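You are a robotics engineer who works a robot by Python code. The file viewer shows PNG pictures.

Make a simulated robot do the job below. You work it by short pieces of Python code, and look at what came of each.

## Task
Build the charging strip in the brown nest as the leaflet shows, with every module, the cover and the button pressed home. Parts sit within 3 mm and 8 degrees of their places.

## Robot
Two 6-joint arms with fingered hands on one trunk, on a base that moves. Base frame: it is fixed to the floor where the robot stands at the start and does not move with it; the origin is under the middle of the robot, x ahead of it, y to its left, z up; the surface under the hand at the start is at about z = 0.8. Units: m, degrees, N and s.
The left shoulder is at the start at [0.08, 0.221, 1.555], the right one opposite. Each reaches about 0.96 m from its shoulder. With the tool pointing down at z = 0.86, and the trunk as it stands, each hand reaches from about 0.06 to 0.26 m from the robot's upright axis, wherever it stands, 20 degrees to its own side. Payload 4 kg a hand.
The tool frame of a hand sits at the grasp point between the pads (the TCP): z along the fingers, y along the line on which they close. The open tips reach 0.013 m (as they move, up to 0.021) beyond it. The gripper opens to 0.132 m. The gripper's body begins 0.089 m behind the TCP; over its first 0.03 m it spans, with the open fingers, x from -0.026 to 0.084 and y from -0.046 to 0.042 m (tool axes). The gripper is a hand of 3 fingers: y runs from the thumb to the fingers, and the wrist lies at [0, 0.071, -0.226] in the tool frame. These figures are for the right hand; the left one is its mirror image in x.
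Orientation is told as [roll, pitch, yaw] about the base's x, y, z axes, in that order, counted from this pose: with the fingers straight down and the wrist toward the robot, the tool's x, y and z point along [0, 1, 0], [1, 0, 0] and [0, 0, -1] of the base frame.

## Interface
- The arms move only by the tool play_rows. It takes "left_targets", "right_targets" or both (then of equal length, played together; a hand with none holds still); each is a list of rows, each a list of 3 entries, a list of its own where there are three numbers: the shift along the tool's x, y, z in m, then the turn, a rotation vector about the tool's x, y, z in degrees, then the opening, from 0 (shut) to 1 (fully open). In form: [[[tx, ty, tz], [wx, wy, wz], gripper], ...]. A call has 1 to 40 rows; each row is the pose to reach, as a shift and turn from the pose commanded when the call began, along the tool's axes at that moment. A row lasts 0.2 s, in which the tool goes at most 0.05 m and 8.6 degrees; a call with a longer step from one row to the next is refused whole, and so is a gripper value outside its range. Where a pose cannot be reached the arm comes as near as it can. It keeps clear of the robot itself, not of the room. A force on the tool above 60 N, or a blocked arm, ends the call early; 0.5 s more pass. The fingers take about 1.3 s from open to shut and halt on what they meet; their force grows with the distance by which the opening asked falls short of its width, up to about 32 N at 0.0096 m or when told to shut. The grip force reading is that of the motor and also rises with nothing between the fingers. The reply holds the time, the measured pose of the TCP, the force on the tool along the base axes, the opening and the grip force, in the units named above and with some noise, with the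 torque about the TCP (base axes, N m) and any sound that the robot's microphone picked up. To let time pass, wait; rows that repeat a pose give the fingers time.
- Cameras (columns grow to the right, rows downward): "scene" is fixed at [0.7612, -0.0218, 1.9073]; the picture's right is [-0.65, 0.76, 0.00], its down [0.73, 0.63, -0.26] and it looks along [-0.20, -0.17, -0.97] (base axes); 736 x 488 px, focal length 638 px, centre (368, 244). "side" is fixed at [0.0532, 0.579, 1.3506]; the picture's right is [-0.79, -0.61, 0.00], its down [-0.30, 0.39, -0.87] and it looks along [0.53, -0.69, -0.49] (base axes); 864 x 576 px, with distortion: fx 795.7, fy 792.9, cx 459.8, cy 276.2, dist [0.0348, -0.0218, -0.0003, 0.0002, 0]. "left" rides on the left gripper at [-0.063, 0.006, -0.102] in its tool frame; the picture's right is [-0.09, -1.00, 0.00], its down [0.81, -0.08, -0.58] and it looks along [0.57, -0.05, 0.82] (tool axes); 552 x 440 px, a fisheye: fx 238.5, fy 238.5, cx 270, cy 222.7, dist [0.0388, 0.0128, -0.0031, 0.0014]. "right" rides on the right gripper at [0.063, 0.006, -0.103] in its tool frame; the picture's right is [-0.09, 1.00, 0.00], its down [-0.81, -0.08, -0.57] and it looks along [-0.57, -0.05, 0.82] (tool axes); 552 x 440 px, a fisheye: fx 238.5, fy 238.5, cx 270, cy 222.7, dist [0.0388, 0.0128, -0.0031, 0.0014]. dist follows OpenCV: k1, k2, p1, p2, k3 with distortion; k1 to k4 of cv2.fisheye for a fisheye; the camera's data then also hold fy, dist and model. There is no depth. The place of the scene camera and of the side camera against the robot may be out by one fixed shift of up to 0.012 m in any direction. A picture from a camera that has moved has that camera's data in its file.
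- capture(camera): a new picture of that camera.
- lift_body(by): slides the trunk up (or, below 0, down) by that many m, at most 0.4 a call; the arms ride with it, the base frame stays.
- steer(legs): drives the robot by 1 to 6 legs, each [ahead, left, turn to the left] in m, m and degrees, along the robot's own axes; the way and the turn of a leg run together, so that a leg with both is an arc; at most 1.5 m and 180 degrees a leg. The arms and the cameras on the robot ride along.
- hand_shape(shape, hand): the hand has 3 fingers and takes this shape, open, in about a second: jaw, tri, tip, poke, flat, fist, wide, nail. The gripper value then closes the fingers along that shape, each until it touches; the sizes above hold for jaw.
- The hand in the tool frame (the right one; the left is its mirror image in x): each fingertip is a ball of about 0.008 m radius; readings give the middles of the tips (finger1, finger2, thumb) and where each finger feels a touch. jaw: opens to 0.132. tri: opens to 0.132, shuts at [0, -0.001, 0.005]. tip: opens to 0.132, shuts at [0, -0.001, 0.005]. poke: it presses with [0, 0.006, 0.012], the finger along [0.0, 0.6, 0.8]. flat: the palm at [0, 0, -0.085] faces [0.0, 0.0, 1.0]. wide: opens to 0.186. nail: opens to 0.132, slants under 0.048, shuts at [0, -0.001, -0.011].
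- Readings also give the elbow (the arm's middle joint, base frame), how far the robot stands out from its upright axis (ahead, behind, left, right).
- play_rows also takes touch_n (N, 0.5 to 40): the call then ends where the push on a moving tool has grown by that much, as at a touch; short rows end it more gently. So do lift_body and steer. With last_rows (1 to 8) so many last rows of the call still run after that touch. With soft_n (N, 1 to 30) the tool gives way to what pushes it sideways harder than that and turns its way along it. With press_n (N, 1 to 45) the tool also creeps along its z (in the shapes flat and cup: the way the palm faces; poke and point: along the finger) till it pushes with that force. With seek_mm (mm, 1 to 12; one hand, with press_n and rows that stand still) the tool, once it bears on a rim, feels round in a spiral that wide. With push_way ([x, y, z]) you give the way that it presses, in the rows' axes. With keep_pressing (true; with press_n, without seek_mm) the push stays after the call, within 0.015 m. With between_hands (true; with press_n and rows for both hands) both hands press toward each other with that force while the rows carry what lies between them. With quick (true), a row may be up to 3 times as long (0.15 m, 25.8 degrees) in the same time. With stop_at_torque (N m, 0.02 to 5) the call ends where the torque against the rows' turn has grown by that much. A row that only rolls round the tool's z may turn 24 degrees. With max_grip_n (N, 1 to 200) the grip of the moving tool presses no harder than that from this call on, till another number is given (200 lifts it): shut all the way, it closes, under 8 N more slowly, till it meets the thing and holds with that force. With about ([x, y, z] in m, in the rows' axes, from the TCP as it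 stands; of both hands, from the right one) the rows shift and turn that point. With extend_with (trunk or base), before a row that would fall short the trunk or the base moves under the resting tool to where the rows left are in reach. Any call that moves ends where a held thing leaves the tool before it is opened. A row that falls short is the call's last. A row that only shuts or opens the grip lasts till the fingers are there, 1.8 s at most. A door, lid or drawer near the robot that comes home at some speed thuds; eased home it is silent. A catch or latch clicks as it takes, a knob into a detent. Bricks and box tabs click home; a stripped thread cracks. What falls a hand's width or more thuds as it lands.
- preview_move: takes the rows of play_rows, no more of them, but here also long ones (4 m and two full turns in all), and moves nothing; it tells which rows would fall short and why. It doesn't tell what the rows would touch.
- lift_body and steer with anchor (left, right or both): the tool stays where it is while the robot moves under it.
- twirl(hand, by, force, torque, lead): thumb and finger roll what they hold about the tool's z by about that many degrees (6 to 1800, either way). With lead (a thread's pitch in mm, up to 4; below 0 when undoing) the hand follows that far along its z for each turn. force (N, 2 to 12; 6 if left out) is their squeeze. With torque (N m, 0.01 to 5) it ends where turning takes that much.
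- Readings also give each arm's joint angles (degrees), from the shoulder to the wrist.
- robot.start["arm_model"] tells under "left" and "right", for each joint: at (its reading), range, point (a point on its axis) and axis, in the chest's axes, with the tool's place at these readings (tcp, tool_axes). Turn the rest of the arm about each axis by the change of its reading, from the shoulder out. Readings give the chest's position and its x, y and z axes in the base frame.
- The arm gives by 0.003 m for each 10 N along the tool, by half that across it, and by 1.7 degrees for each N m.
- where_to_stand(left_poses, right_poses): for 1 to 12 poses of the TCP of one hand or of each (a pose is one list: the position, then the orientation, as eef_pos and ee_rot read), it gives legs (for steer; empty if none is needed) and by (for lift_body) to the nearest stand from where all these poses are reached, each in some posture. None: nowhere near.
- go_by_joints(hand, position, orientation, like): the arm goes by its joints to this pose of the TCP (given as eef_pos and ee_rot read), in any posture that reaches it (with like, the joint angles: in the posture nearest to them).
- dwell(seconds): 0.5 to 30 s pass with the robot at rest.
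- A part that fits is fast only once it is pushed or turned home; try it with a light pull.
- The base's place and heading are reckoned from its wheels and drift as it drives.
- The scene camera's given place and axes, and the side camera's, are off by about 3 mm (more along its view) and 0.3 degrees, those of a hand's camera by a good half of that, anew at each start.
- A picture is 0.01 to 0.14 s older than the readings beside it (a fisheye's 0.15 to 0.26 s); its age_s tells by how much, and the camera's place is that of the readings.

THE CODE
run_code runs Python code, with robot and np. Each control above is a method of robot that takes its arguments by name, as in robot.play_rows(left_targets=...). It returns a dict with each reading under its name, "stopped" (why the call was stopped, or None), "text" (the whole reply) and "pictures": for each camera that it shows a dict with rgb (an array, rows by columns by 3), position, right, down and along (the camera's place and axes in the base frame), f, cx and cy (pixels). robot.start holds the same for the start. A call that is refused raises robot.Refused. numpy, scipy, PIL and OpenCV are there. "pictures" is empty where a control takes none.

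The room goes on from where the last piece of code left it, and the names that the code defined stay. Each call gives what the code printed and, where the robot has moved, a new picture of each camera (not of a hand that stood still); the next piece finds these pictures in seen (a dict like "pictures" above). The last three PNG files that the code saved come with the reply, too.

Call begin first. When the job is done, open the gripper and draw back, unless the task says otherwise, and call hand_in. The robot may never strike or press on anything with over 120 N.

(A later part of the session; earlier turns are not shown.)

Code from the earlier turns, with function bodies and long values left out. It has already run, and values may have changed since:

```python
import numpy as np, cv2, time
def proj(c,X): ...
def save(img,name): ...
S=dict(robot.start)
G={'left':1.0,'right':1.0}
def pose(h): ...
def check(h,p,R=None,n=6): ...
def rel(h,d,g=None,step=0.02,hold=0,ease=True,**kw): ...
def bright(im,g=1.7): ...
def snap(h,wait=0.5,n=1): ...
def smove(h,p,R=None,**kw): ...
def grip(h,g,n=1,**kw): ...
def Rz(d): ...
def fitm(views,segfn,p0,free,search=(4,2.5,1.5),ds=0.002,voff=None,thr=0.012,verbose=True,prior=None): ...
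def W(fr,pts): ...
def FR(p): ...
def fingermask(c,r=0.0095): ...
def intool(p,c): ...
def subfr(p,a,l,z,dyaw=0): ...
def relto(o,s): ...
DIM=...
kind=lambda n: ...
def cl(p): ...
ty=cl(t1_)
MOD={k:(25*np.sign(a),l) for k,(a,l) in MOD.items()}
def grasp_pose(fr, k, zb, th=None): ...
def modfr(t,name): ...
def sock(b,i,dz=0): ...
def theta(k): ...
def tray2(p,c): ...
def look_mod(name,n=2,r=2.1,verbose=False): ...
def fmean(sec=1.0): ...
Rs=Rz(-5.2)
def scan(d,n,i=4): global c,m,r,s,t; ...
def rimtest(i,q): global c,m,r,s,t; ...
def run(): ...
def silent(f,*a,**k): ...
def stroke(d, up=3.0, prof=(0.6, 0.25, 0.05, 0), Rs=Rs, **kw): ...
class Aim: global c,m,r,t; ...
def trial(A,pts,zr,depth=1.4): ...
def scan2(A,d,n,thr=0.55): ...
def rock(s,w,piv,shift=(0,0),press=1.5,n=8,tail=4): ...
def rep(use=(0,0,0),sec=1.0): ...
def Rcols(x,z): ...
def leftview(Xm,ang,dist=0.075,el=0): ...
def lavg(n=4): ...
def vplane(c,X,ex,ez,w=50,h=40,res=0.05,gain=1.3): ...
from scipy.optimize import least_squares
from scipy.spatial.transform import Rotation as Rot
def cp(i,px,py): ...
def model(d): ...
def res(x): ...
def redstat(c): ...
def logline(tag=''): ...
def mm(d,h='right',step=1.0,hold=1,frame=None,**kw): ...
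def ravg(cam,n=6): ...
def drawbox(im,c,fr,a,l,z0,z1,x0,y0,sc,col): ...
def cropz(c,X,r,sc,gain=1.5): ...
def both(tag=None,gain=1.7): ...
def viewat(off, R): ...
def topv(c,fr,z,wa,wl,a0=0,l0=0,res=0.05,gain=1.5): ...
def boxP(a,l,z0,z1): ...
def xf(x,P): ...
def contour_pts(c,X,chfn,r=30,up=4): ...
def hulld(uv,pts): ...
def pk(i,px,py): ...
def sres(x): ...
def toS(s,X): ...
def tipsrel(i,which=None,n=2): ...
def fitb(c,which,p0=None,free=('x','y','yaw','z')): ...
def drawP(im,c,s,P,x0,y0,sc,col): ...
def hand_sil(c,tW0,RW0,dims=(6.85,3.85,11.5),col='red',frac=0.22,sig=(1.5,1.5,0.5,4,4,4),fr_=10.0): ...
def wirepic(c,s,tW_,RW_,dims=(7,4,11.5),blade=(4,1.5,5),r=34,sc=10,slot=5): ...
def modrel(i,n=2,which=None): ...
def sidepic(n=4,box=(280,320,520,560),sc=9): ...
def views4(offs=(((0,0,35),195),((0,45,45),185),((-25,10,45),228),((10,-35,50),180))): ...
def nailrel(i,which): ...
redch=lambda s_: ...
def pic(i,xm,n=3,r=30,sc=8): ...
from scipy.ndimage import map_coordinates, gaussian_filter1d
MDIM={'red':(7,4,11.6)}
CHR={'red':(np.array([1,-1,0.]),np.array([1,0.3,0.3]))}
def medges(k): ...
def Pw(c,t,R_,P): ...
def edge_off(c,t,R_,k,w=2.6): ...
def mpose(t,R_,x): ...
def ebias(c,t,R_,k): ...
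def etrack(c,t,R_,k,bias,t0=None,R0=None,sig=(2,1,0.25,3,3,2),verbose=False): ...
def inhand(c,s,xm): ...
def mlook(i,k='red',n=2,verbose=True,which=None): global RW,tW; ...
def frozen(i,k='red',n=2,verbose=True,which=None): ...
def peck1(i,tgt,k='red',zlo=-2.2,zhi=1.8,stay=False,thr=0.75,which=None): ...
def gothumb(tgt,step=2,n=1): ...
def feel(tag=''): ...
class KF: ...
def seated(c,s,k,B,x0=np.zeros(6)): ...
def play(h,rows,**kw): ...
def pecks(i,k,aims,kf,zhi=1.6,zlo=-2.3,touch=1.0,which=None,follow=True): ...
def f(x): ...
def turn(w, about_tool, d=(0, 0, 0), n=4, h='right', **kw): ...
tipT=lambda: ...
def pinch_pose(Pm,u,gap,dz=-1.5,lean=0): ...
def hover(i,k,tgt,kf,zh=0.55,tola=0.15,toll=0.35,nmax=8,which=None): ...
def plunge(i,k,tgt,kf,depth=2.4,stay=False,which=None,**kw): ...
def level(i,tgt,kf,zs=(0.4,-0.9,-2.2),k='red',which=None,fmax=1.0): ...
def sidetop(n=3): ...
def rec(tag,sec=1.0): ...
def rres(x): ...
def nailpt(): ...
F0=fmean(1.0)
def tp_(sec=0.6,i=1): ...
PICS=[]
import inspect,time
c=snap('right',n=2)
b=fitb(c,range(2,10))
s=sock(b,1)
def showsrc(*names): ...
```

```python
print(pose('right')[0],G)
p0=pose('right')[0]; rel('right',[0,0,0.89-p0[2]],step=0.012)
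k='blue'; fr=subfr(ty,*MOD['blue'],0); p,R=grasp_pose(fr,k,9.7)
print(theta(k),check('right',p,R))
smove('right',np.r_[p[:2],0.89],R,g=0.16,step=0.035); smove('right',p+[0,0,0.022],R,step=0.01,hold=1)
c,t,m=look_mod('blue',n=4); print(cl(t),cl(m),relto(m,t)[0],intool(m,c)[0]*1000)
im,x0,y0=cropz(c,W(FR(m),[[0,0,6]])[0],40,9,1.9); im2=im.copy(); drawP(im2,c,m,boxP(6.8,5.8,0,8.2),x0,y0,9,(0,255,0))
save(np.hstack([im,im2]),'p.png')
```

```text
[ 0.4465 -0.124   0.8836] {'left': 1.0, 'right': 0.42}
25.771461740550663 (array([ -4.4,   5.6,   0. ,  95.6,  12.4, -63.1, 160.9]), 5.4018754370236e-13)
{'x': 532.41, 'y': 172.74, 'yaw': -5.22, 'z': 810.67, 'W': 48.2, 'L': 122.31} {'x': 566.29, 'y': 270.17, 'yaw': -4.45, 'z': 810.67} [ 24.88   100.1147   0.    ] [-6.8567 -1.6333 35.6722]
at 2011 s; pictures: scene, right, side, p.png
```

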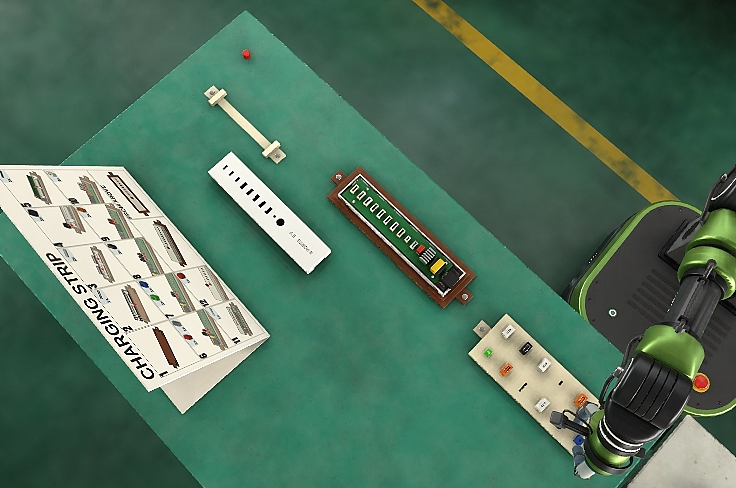

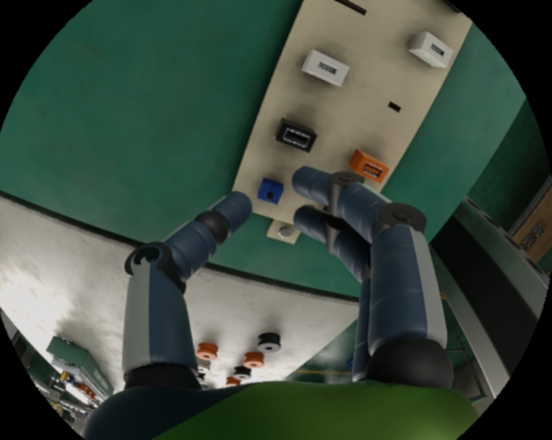

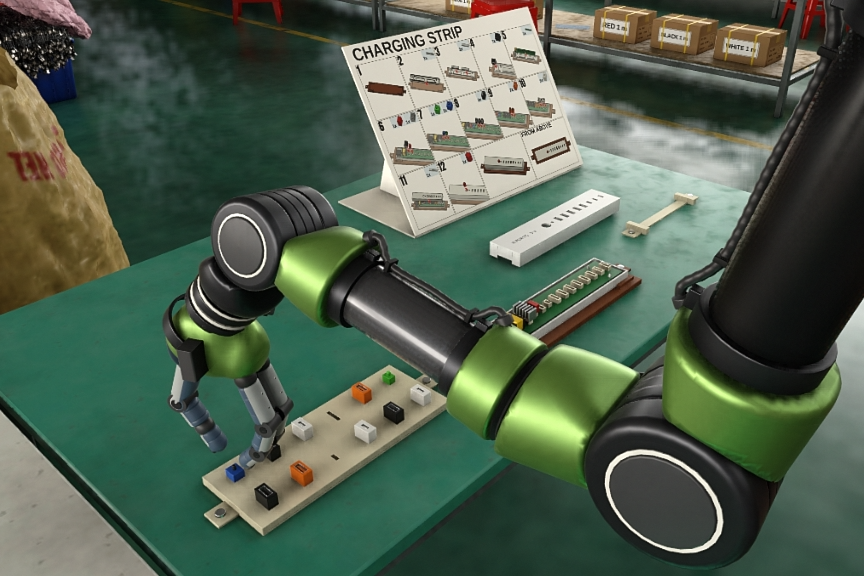

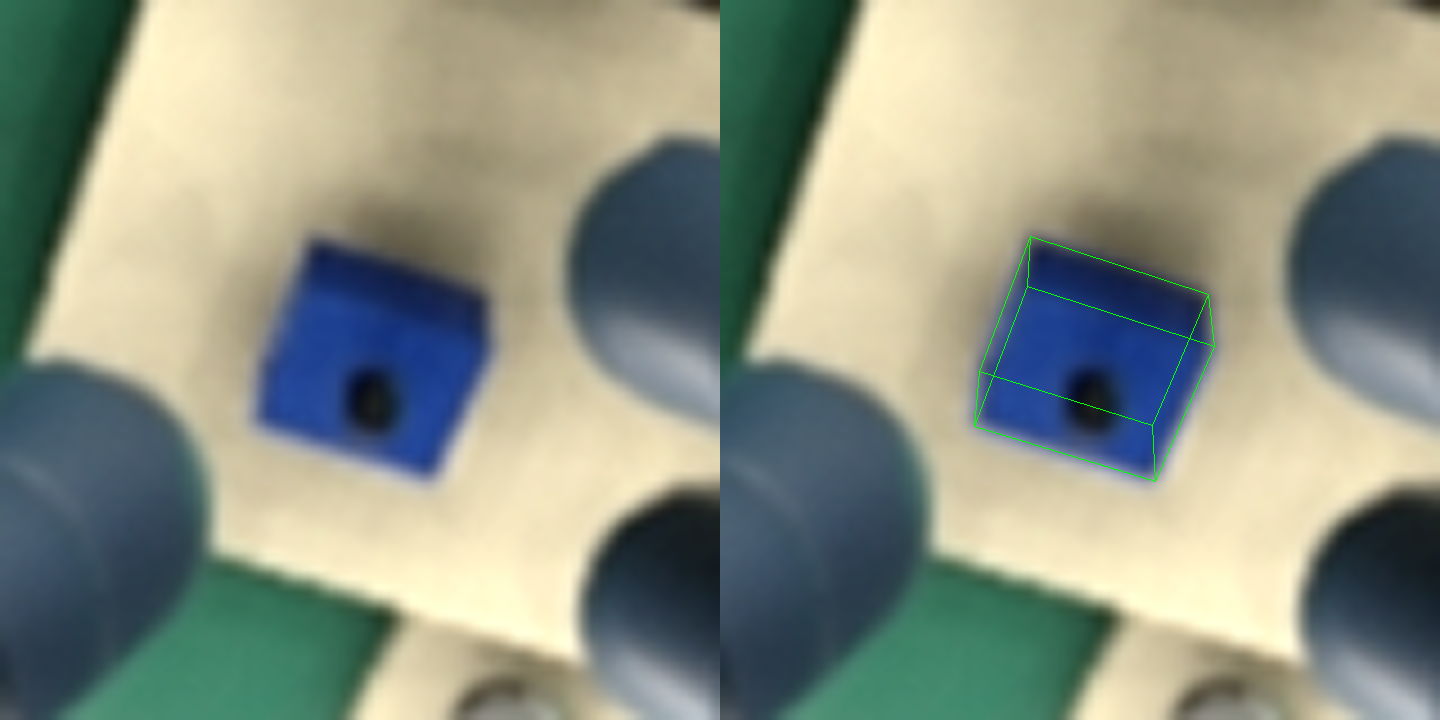

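```python
MT=np.array([-0.006,0,0.0044])
def pgap(k): return np.sqrt((2*DIM[k][0]+13.5)**2-144)
def midrel(c,m): return toS(m,c['tp']+c['tR']@MT)
def tray_mod(name,n=2):
    # module frame: position from tray fit and module fit averaged, yaw of the tray
    c,t,m=look_mod(name,n=n); m0=modfr(t,name); d=relto(m,m0)[0]
    return c,t,m,m0,d
def approach(name,zb,lean=3,extra=6,a0=0.4,tol=0.2,zh=None):
    k=kind(name); gap=pgap(k); g=(gap+extra-17)/132
    c,t,m,m0,d=tray_mod(name)
    zh=max(zb+3,DIM[k][2]+3) if zh is None else zh
    off,R=pinch_pose([a0,0,zh+5],[1,0,0],gap,lean=lean)
    smove('right',W(FR(m0),[off])[0],R,g=g,step=0.005,hold=1)
    kf=KF()
    for z,nmax in ((zh,3),(zb,6)):
        for it in range(nmax):
            c,t,m,m0,d=tray_mod(name); q=midrel(c,m0); kf.obs(q)
            print('  mid',q.round(2),'mod-slot',d[:2].round(2),'dyaw',round(m['yaw']-m0['yaw'],1),'F',np.round(np.array(S['right_force'])-F0,1))
            e=q-[a0,0,z]
            if np.abs(e[:2]).max()<(tol if z==zb else 0.5) and abs(e[2])<(0.3 if z==zb else 1): break
            if it==nmax-1 and z==zb: break
            kf.go([a0,0,z]+np.random.uniform(-0.04,0.04,3),step=1.5,q=0.1)
    return c,t,m,m0
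c,t,m,m0=approach('blue',10.1)
Cpre=c; mpre=m0
print('F',fmean()-F0,S.get('right_touch'),S['right_fingertips'])
im,x0,y0=cropz(c,W(FR(m),[[0,0,6]])[0],40,9,1.9); im2=im.copy(); drawP(im2,c,m0,boxP(6.8,5.8,0,8.2),x0,y0,9,(0,255,0))
save(np.hstack([im,im2]),'p.png')
```

```text
mid [ 0.21 -0.33 18.61] mod-slot [-0.03  0.16] dyaw -0.3 F [ 0.2 -0.5  1. ]
  mid [ 0.81  0.34 12.52] mod-slot [0.02 0.18] dyaw -0.2 F [-0.5  0.3 -0.1]
  mid [ 0.83  0.31 12.57] mod-slot [0.02 0.15] dyaw -0.0 F [-0.5  0.7  0.4]
  mid [ 0.63  0.03 10.4 ] mod-slot [0.04 0.21] dyaw -0.4 F [-0.5  0.2  0.5]
  mid [ 0.56 -0.   10.35] mod-slot [0.05 0.2 ] dyaw -0.4 F [0.6 0.2 0.4]
F [-0.05 -0.24  0.16] None [[0.0122, 0.0156, 0.0057], [-0.0118, 0.0155, 0.0057], [-0.001, -0.016, 0.0041]]
at 2019 s; pictures: scene, right, side, p.png
```

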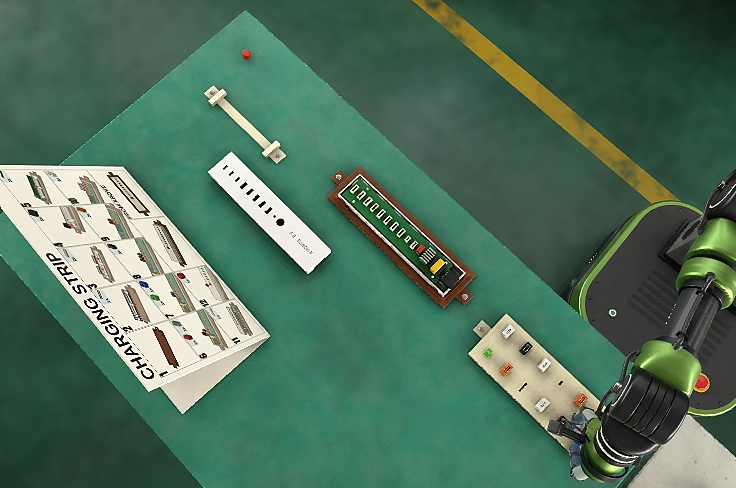

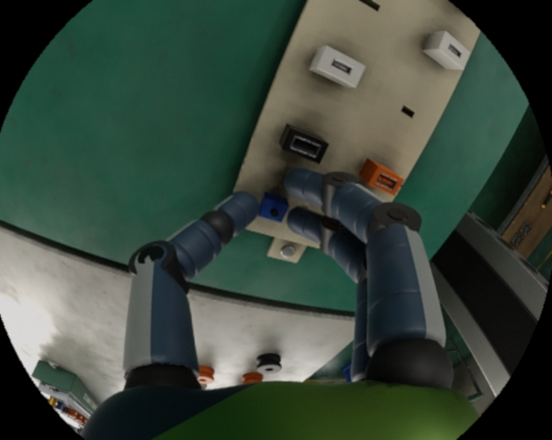

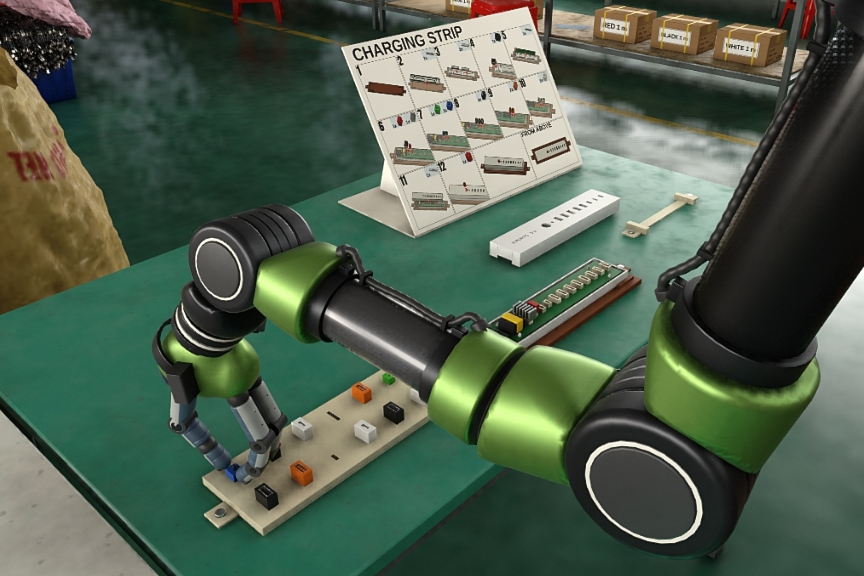

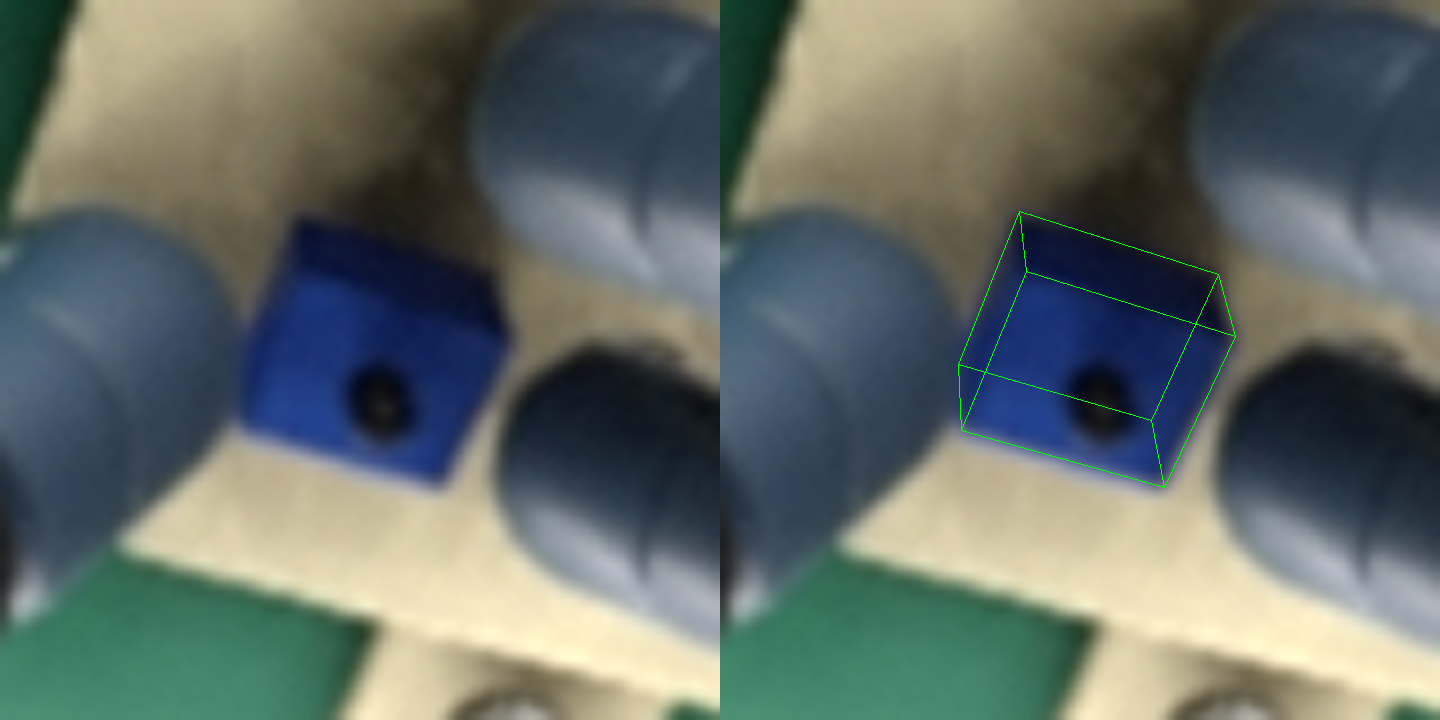

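```python
MDIM['blue']=(6.8,5.8,8.2); CHR['blue']=(np.array([-0.55,-0.3,1.0]),np.array([0,0.5,1.0]))
print(CHR['red'])
kf=KF(); kf.obs([0.56,0,10.35],r=0.2); kf.go([0.4,0.1,9.75])
c,t,m,m0,d=tray_mod('blue',n=4); print(midrel(c,m0),d,fmean(0.6)-F0,S.get('right_touch'))
def refframe(m0,d):
    o=W(FR(m0),[[d[0]/2,d[1]/2,0]])[0]*1000; return dict(m0,x=o[0],y=o[1])
mr=refframe(m0,d); DREF=d/2
t0_,R0_=inhand(c,mr,np.zeros(6)); BIAS=ebias(c,t0_,R0_,'blue'); print('bias',BIAS.round(2),[int(e[2]) for e in edge_off(c,t0_,R0_,'blue')])
Cpre=c; PICS.clear(); PICS.append(wirepic(c,None,t0_,R0_,dims=MDIM['blue'],r=30,sc=8))
def track_tray(name,t_,R_,n=2):
    k=kind(name); c=fingermask(snap('right',n=n),r=0.0085)
    t=fitm([c],tray2,dict(tyc),['x','y','yaw','z'],search=(3,2,1.5,1),ds=0.0007,verbose=False); s=refframe(modfr(t,name),2*DREF)
    t1,R1,x=etrack(c,t_,R_,k,BIAS,sig=(2,1,1,4,4,4))
    p,R=c['tp'],c['tR']; tip=toS(s,p+R@(t1+R1@np.array([0,0,-0.005]))); rv=Rot.from_matrix(Rz(s['yaw']).T@R@R1).as_rotvec(degrees=True)
    print('  tip',tip.round(2),'rot',rv.round(1),'moved in hand',x.round(2),'mid',midrel(c,s).round(2),'op',S['right_opening'],'gf',S['right_grasp_force'])
    PICS.append(wirepic(c,None,t1,R1,dims=MDIM[k],r=30,sc=8))
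    return c,s,t1,R1
tyc=dict(t)
grip('right',0.0,n=8,max_grip_n=4)
print(Rs.T@(fmean(0.6)-F0),S.get('right_touch'),S['right_fingertips'])
c,s,t1,R1=track_tray('blue',t0_,R0_)
save(np.hstack(PICS),'p.png')
```

```text
(array([ 1., -1.,  0.]), array([1. , 0.3, 0.3]))
[-0.0536 -0.4737  9.9479] [-0.103   0.1463  0.    ] [ 0.59 -0.18  1.33] [None, None, [-0.0053, -0.0171, 0.015]]
bias [ 0.09  0.16 -0.87 -0.17 -0.17 -0.64 -0.13  0.49  0.87] [4, 11, 14, 5, 10, 14, 11, 4, 6]
[0.3829 0.2056 2.15  ] [None, [-0.0094, 0.0085, 0.0079], [-0.0034, -0.0051, 0.006]] [[0.012, 0.0066, 0.0036], [-0.0122, 0.0131, 0.0047], [0.0001, -0.0112, 0.0041]]
  tip [-0.69 -0.71 -4.99] rot [-4.7 -0.4  0.6] moved in hand [-0.99  0.06 -0.06 -4.69 -0.43  0.55] mid [ 0.2  -0.21  9.97] op 0.0061 gf 3.3
at 2024 s; pictures: scene, right, side, p.png
```

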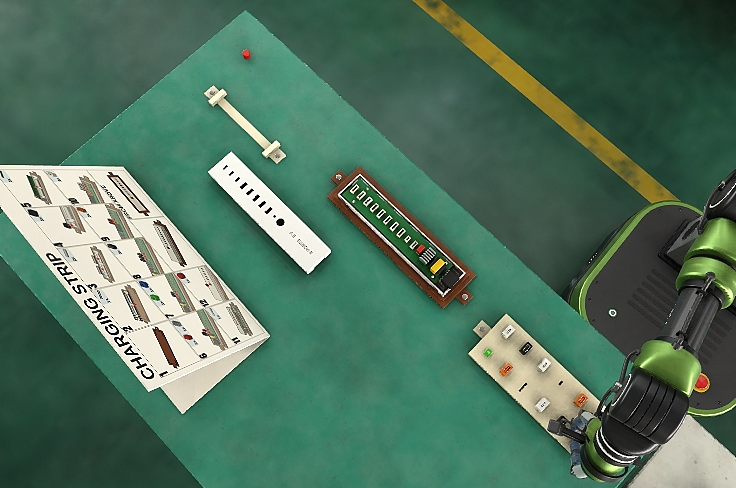

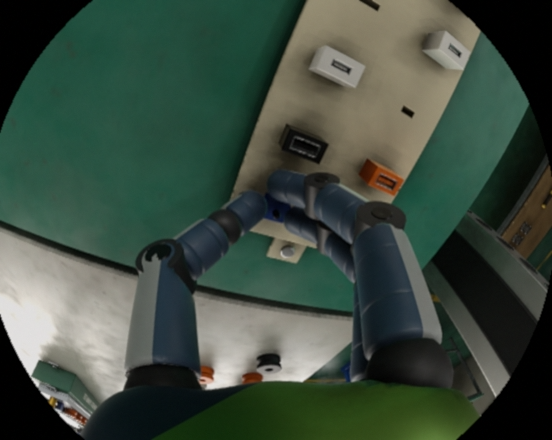

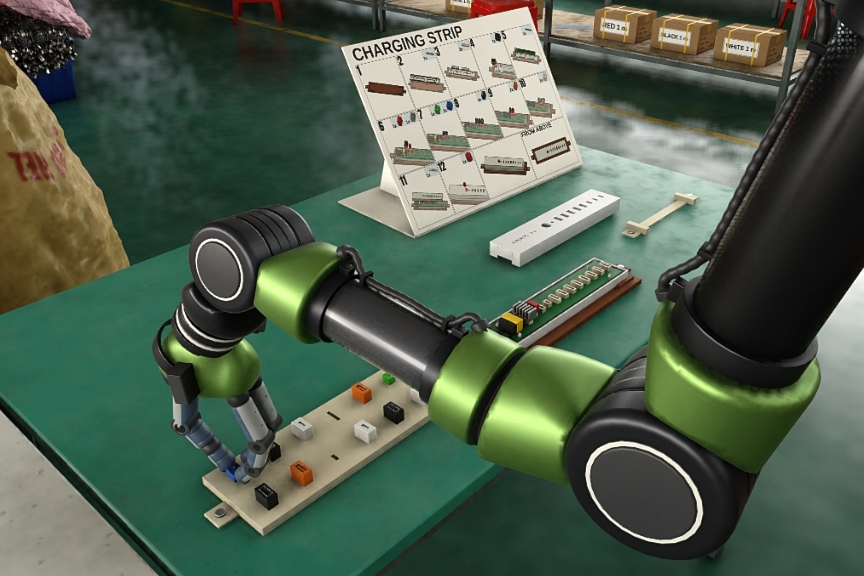

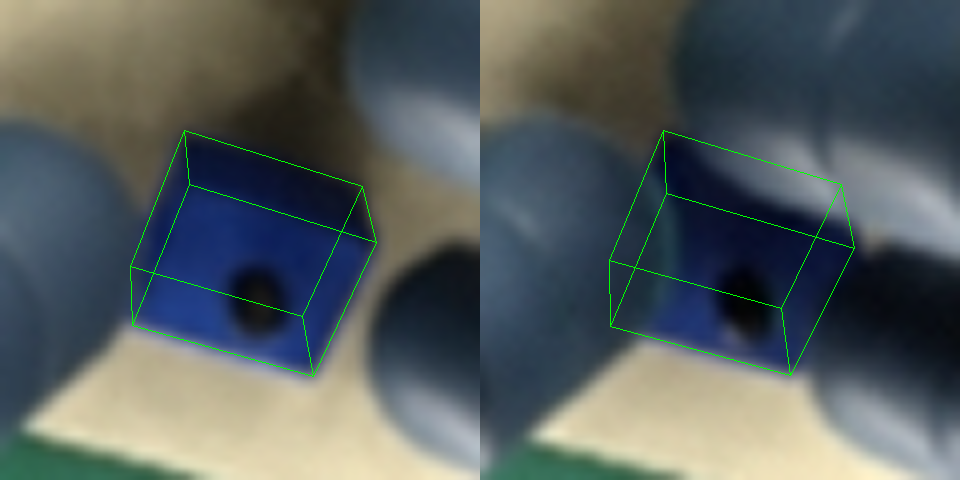

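```python
def zoomhand(c,t_,R_,k,r=30,sc=10,gain=2.6,wire=True):
    X=c['tp']+c['tR']@(t_+R_@np.array([0,0,0.004])); im,x0,y0=cropz(c,X,r,sc,gain)
    if wire:
        uv=(proj(c,c['tp']+(boxP(MDIM[k][0],MDIM[k][1],0,MDIM[k][2])@R_.T/1000+t_)@c['tR'].T)-[x0,y0]+0.5)*sc
        for u in uv: cv2.circle(im,(int(u[0]),int(u[1])),2,(0,255,0),-1)
    return im
PICS.clear(); PICS.append(zoomhand(Cpre,t0_,R0_,'blue',r=24))
c=snap('right',n=4); PICS.append(zoomhand(c,t0_,R0_,'blue',r=24))
grip('right',0.0,n=8,max_grip_n=8)
print(Rs.T@(fmean(0.6)-F0),S.get('right_touch'),S['right_fingertips'],S['right_grasp_force'])
c,t,m,m0,d=tray_mod('blue',n=4); print(midrel(c,m0)); PICS.append(zoomhand(c,t0_,R0_,'blue',r=24)); Cg=c; mg=m0
save(np.hstack(PICS),'p.png')
```

```text
[0.4825 0.2146 2.51  ] [None, [-0.0087, 0.0083, 0.0091], [-0.0023, -0.0045, 0.0053]] [[0.0117, 0.0024, 0.0027], [-0.0122, 0.0131, 0.0047], [-0.0006, -0.0099, 0.0047]] 8.1
[ 0.3887  0.134  10.4207]
at 2028 s; pictures: scene, side, p.png
```

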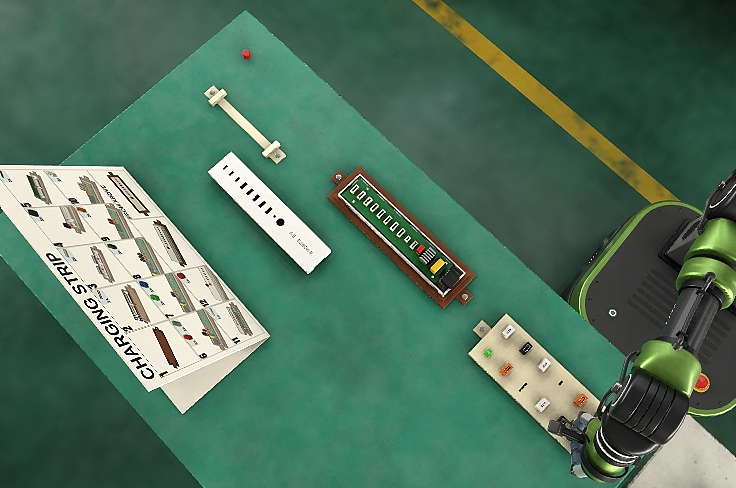

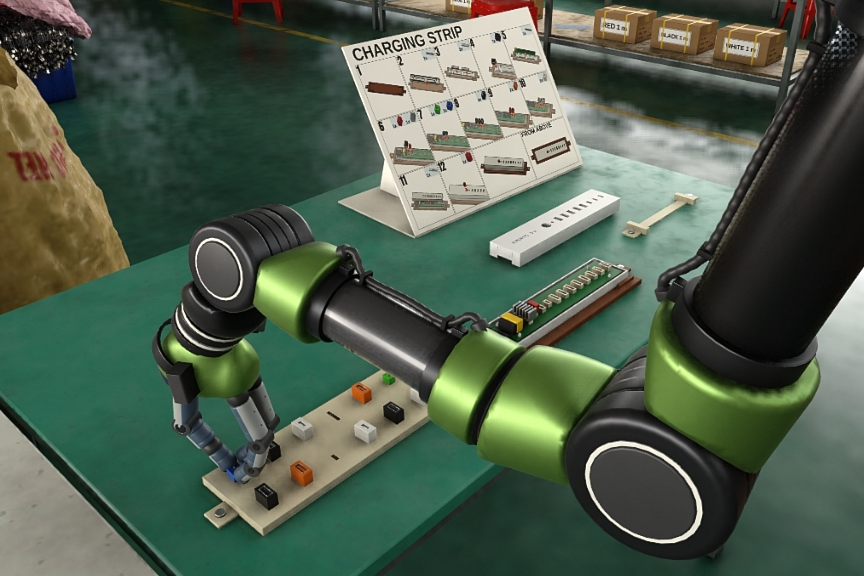

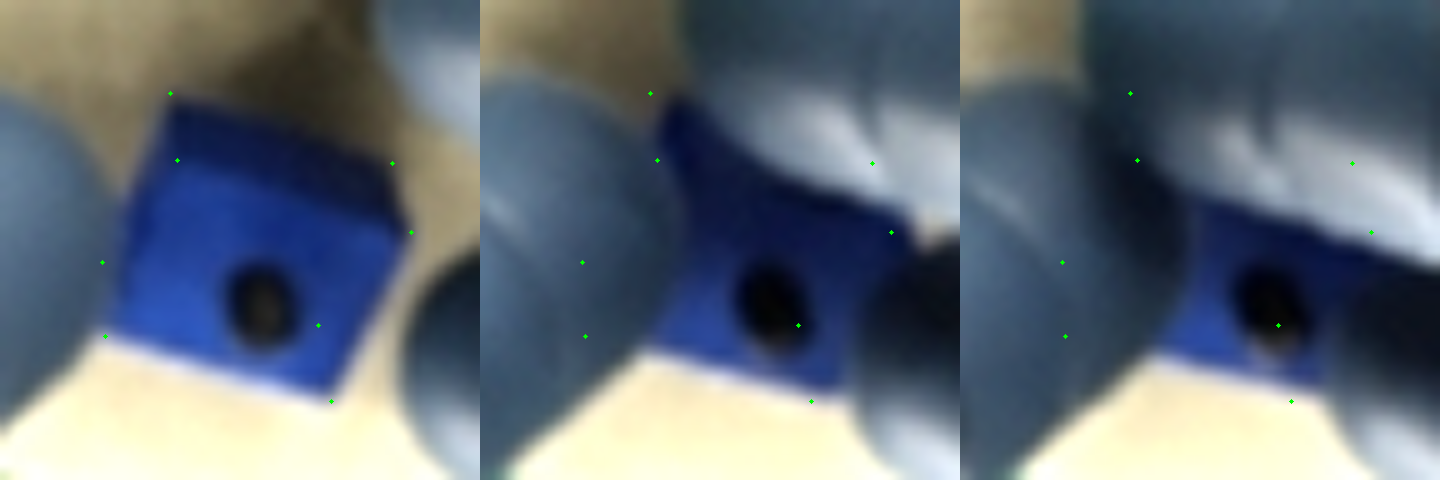

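```python
def blue_feat(c,t_,R_):
    # stem centroid and two points on the far top edge (pixels)
    u=proj(c,Pw(c,t_,R_,[[0,0,10.5]]))[0]; im=c['rgb'].astype(float)
    for it in range(4):
        yy,xx=np.mgrid[-6:6.01:0.5,-6:6.01:0.5]; v=map_coordinates(im[...,2],[u[1]+yy,u[0]+xx],order=1); rr=np.hypot(xx,yy)
        lo=v[rr<2].mean(); hi=np.median(v[(rr>5)&(rr<6)]); w=np.clip((lo+hi)/2-v,0,None)*(rr<5.5); w=np.minimum(w,(hi-lo)*0.2)
        u=u+[np.sum(w*xx)/w.sum(),np.sum(w*yy)/w.sum()]
    out=[]
    for a0,a1 in ((-4.5,-1.5),(1,4)):
        P=np.linspace([a0,5.8,8.2],[a1,5.8,8.2],9); uv=proj(c,Pw(c,t_,R_,P)); d=uv[-1]-uv[0]; n=np.array([d[1],-d[0]]); n/=np.linalg.norm(n)
        if n[1]>0: n=-n
        ss=np.arange(-5,5.01,0.1); Q=uv[:,None,:]+ss[None,:,None]*n
        pr=map_coordinates(im@CHR['blue'][0],[Q[...,1],Q[...,0]],order=1).mean(0); g=gaussian_filter1d(pr,6,order=1); g[np.abs(ss)>3]=0; j=g.argmax()
        wt=np.clip(g-0.5*g[j],0,None)*(np.abs(ss-ss[j])<2); out.append((uv[4]+n*(wt@ss/wt.sum()),n,P[4]))
    return u,out
def blue_res(c,t_,R_,ft):
    u,E=ft; return np.r_[u-proj(c,Pw(c,t_,R_,[[0,0,10.5]]))[0],[(q-proj(c,Pw(c,t_,R_,[P]))[0])@n for q,n,P in E]]
BB=blue_res(Cpre,t0_,R0_,blue_feat(Cpre,t0_,R0_)); print(BB)
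def blue_track(c,t_,R_,sig=(2,1,0.5,1.5,8,1.5),extra=None):
    x=np.zeros(6); tc,Rc=t_,R_
    for it in range(2):
        ft=blue_feat(c,tc,Rc)
        def f(x):
            tn,Rn=mpose(t_,R_,x); return np.r_[(blue_res(c,tn,Rn,ft)-BB)/0.15,x/np.array(sig),extra(tn,Rn) if extra else []]
        x=least_squares(f,x).x; tc,Rc=mpose(t_,R_,x)
    return tc,Rc,x
def tray_state(name,n=3):
    c=fingermask(snap('right',n=n),r=0.0085)
    t=fitm([c],tray2,dict(tyc),['x','y','yaw','z'],search=(3,2,1.5,1),ds=0.0007,verbose=False); s=refframe(modfr(t,name),2*DREF)
    return c,s
def rep_(c,s,t1,R1):
    p,R=c['tp'],c['tR']; tip=toS(s,p+R@(t1+R1@np.array([0,0,-0.005]))); top=toS(s,p+R@(t1+R1@np.array([0,0,0.008]))); rv=Rot.from_matrix(Rz(s['yaw']).T@R@R1).as_rotvec(degrees=True)
    print('  tip',tip.round(2),'top',top.round(2),'rot',rv.round(1),'mid',midrel(c,s).round(2),'gf',S['right_grasp_force']); return tip,rv
PICS.clear()
for dd in ([0,0,0],[0.9,0.3,0],[0.8,0.3,0]):
    if any(dd): mm(dd,step=0.3)
    F=Rs.T@(fmean(0.8)-F0); c,s=tray_state('blue'); ts,Rs_=inhand(c,s,np.zeros(6))
    t1,R1,x=blue_track(c,ts,Rs_); rep_(c,s,t1,R1); print('   F',F.round(2),S.get('right_touch'),S['right_fingertips'])
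    PICS.append(zoomhand(c,ts,Rs_,'blue',r=24))
save(np.hstack(PICS),'p.png')
```

```text
[ 0.3283 -0.1734 -0.9426 -0.6082]
  tip [-1.67  0.48 -4.84] top [-2.14  0.03  8.14] rot [ 2.  -2.1  0.2] mid [ 0.45  0.05 10.43] gf 8.4
   F [1.32 0.23 2.99] None [[0.0117, 0.0024, 0.0027], [-0.0122, 0.0131, 0.0047], [-0.0006, -0.0099, 0.0047]]
  tip [-1.45  0.74 -4.8 ] top [-2.06  0.24  8.18] rot [ 2.2 -2.7  0.2] mid [ 0.48  0.35 10.42] gf 8.0
   F [-0.02 -0.21  2.72] None [[0.0117, 0.0024, 0.0027], [-0.0122, 0.0131, 0.0047], [-0.0006, -0.0099, 0.0047]]
  tip [-1.04  0.65 -4.86] top [-1.16  0.28  8.14] rot [ 1.6 -0.5  0. ] mid [ 1.33  0.6  10.2 ] gf 7.2
   F [-0.99 -0.8   2.76] None [[0.0117, 0.0024, 0.0027], [-0.0122, 0.0131, 0.0047], [-0.0006, -0.0099, 0.0047]]
at 2033 s; pictures: scene, side, p.png
```

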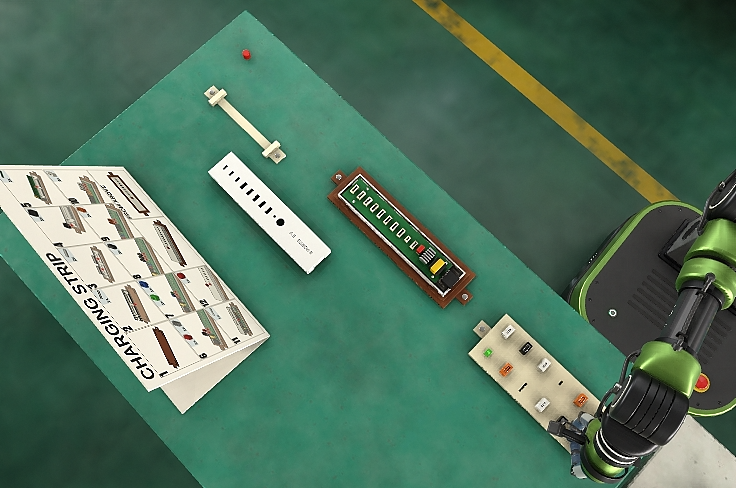

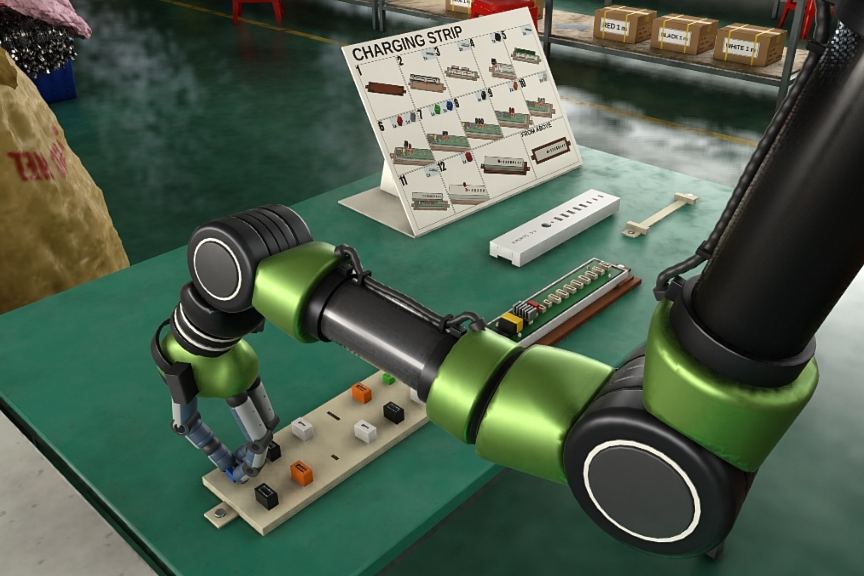

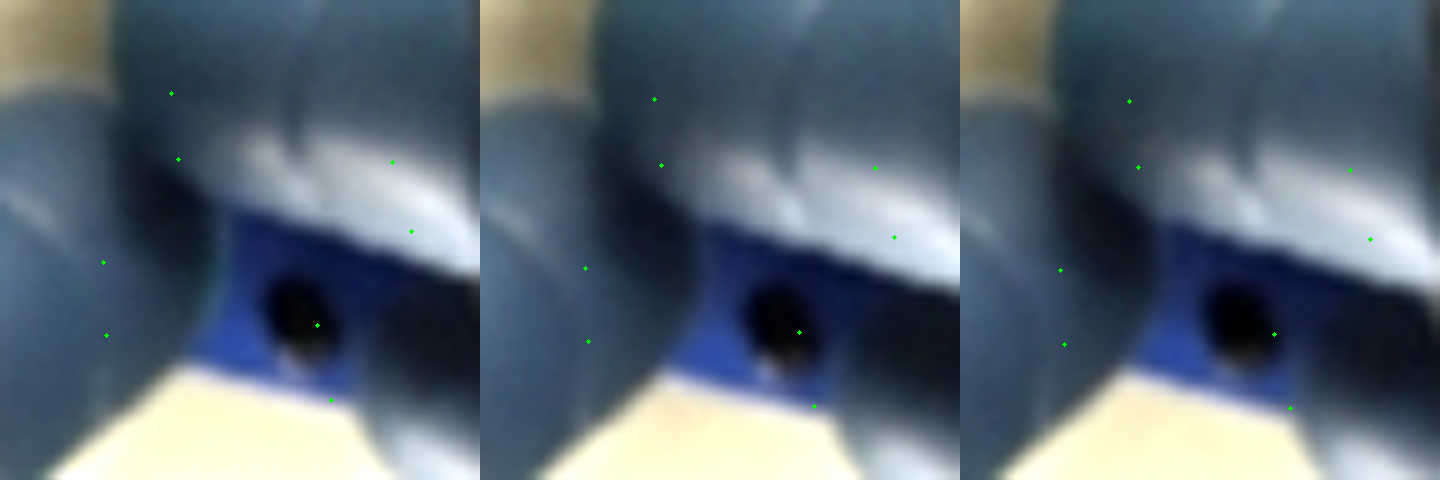

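```python
PICS.clear()
for dd in ([0,0,1.5],[0,0,2.0],[0,0,4.5]):
    mm(dd,step=0.5)
    F=Rs.T@(fmean(0.8)-F0); c,s=tray_state('blue')
    t1,R1,x=blue_track(c,t1,R1,sig=(1,1,0.5,1,3,1)); rep_(c,s,t1,R1); print('   F',F.round(2),'x',x.round(2),S.get('right_touch'),S['right_fingertips'])
    PICS.append(zoomhand(c,t1,R1,'blue',r=24))
save(np.hstack(PICS),'p.png')
sd=ravg('side',6); save(cv2.resize(bright(sd['rgb'][435:495,205:285],1.4),None,fx=12,fy=12,interpolation=cv2.INTER_CUBIC),'q.png')
```

```text
tip [-0.47  1.13 -4.2 ] top [-0.65  0.81  8.79] rot [ 1.4 -0.8  0.2] mid [ 1.26  1.03 10.89] gf 3.7
   F [-0.64 -0.39  0.35] x [ 0.58  0.11 -0.05 -0.15 -0.3   0.1 ] None [[0.012, 0.0052, 0.0032], [-0.0122, 0.0131, 0.0047], [0.0, -0.0111, 0.004]]
  tip [-0.2   1.25 -2.88] top [-0.57  0.9  10.11] rot [ 1.6 -1.7  0.3] mid [ 1.25  1.18 12.2 ] gf 3.8
   F [-1.08 -0.49  0.39] x [ 0.08 -0.07  0.    0.18 -0.84  0.18] None [[0.012, 0.0052, 0.0032], [-0.0122, 0.0131, 0.0047], [0.0, -0.0111, 0.004]]
>> stopped in row 6 (right hand): the held thing left the tool; the commanded pose is now the measured one
STOPPED: stopped in row 6 (right hand): the held thing left the tool; the commanded pose is now the measured one
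  tip [11.54  0.7   4.05] top [ 2.23  0.74 13.12] rot [ -2.1 -45.7   4.7] mid [ 2.16  0.87 15.07] gf 3.6
   F [-0.13 -0.35  0.65] x [  1.54   0.16  -0.05  -3.69 -43.95   5.01] None [[0.0123, 0.0035, 0.0047], [-0.0119, 0.01, 0.0043], [0.0006, -0.0063, 0.0027]]
at 2041 s; pictures: scene, right, side, p.png, q.png
```

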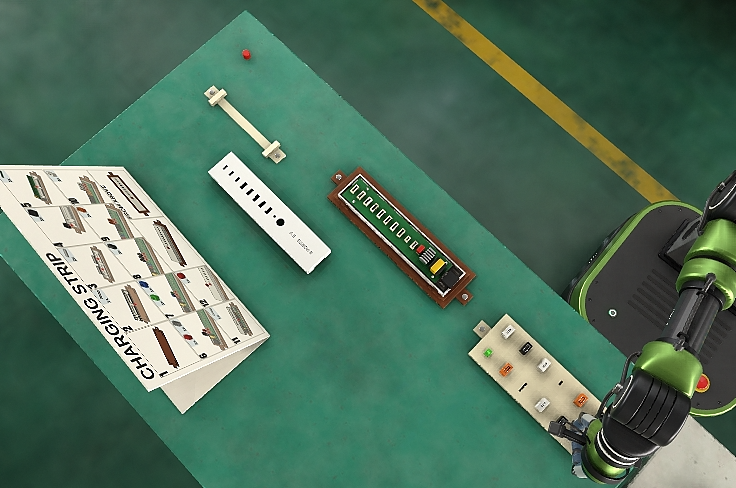

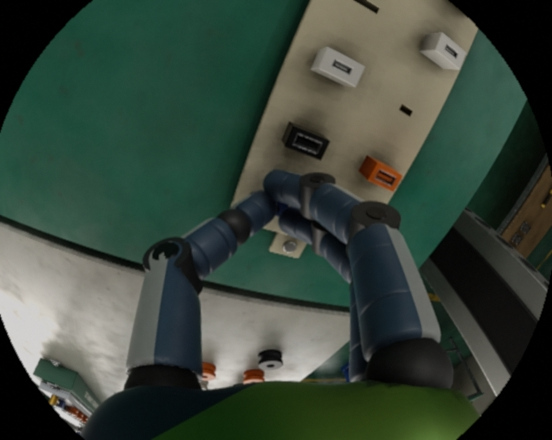

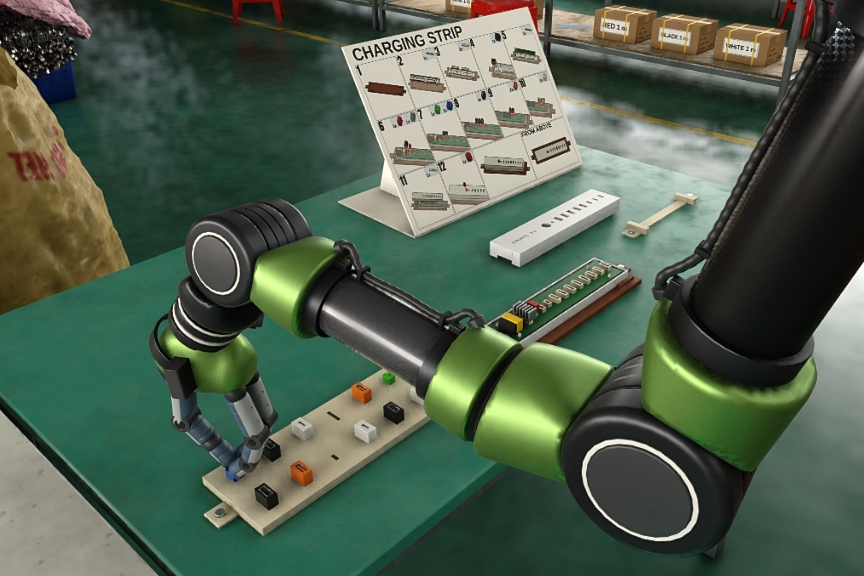

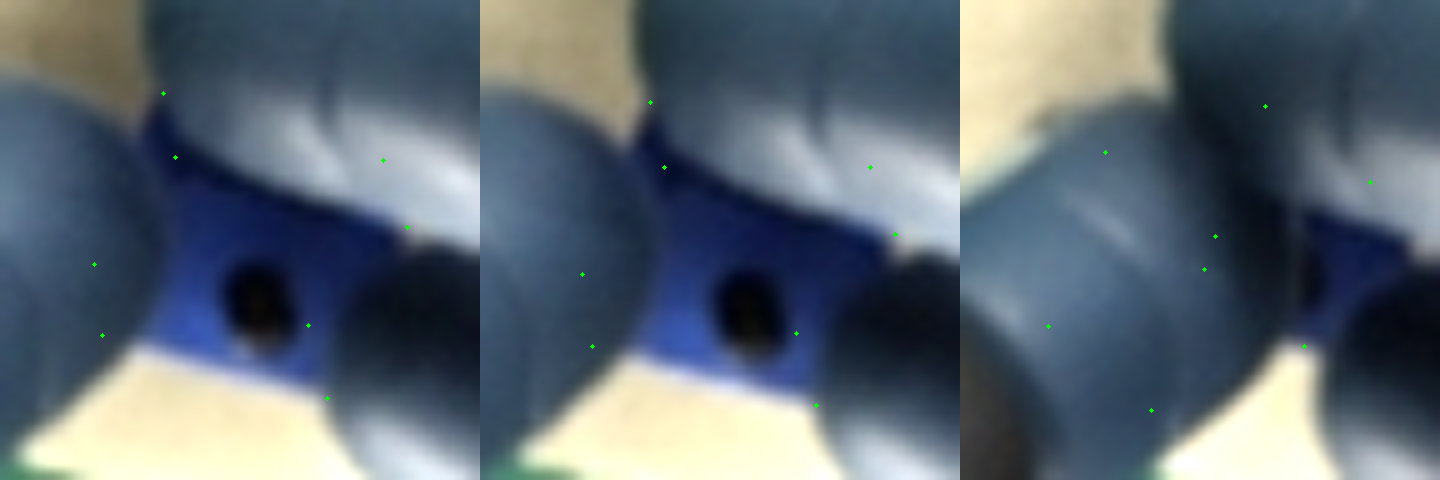

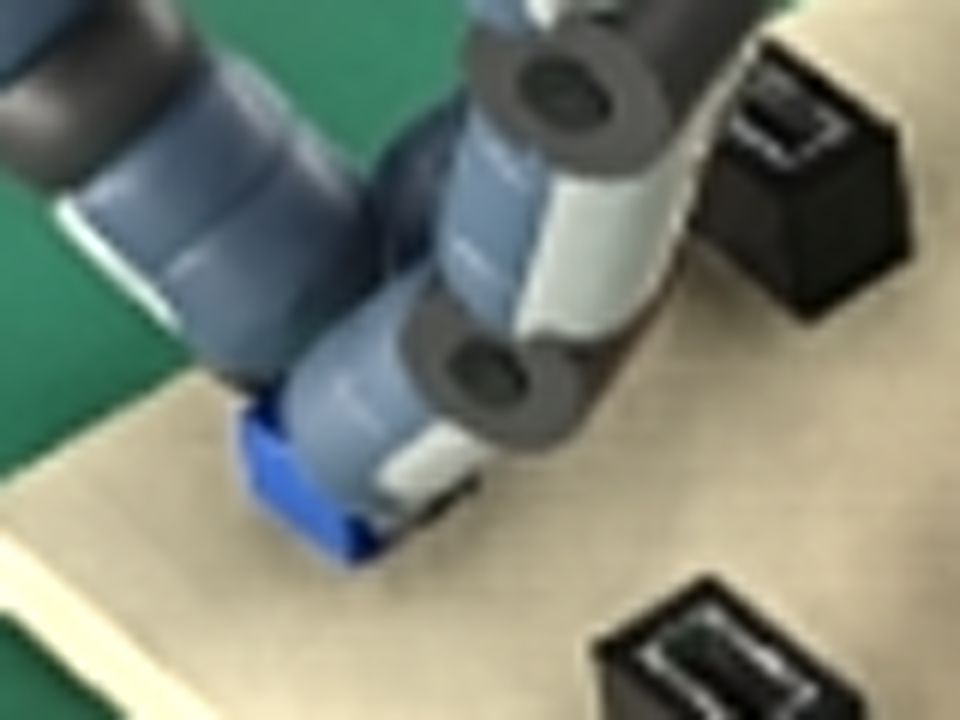

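```python
mm([0,0,2],step=1)
grip('right',0.11,n=4)
mm([0,0,6],step=2)
c,t,m,m0,d=tray_mod('blue',n=4); print(midrel(c,m0),d,m['yaw']-m0['yaw'])
im,x0,y0=cropz(c,W(FR(m),[[0,0,6]])[0],40,9,1.9); im2=im.copy(); drawP(im2,c,m0,boxP(6.8,5.8,0,8.2),x0,y0,9,(0,255,0))
save(np.hstack([im,im2]),'p.png')
sd=ravg('side',6); save(cv2.resize(bright(sd['rgb'][425:495,195:285],1.4),None,fx=11,fy=11,interpolation=cv2.INTER_CUBIC),'q.png')
```

```text
[ 2.2349  0.3382 23.343 ] [0.2878 0.2473 0.    ] 4.60583356069695
at 2045 s; pictures: scene, right, side, p.png, q.png
```

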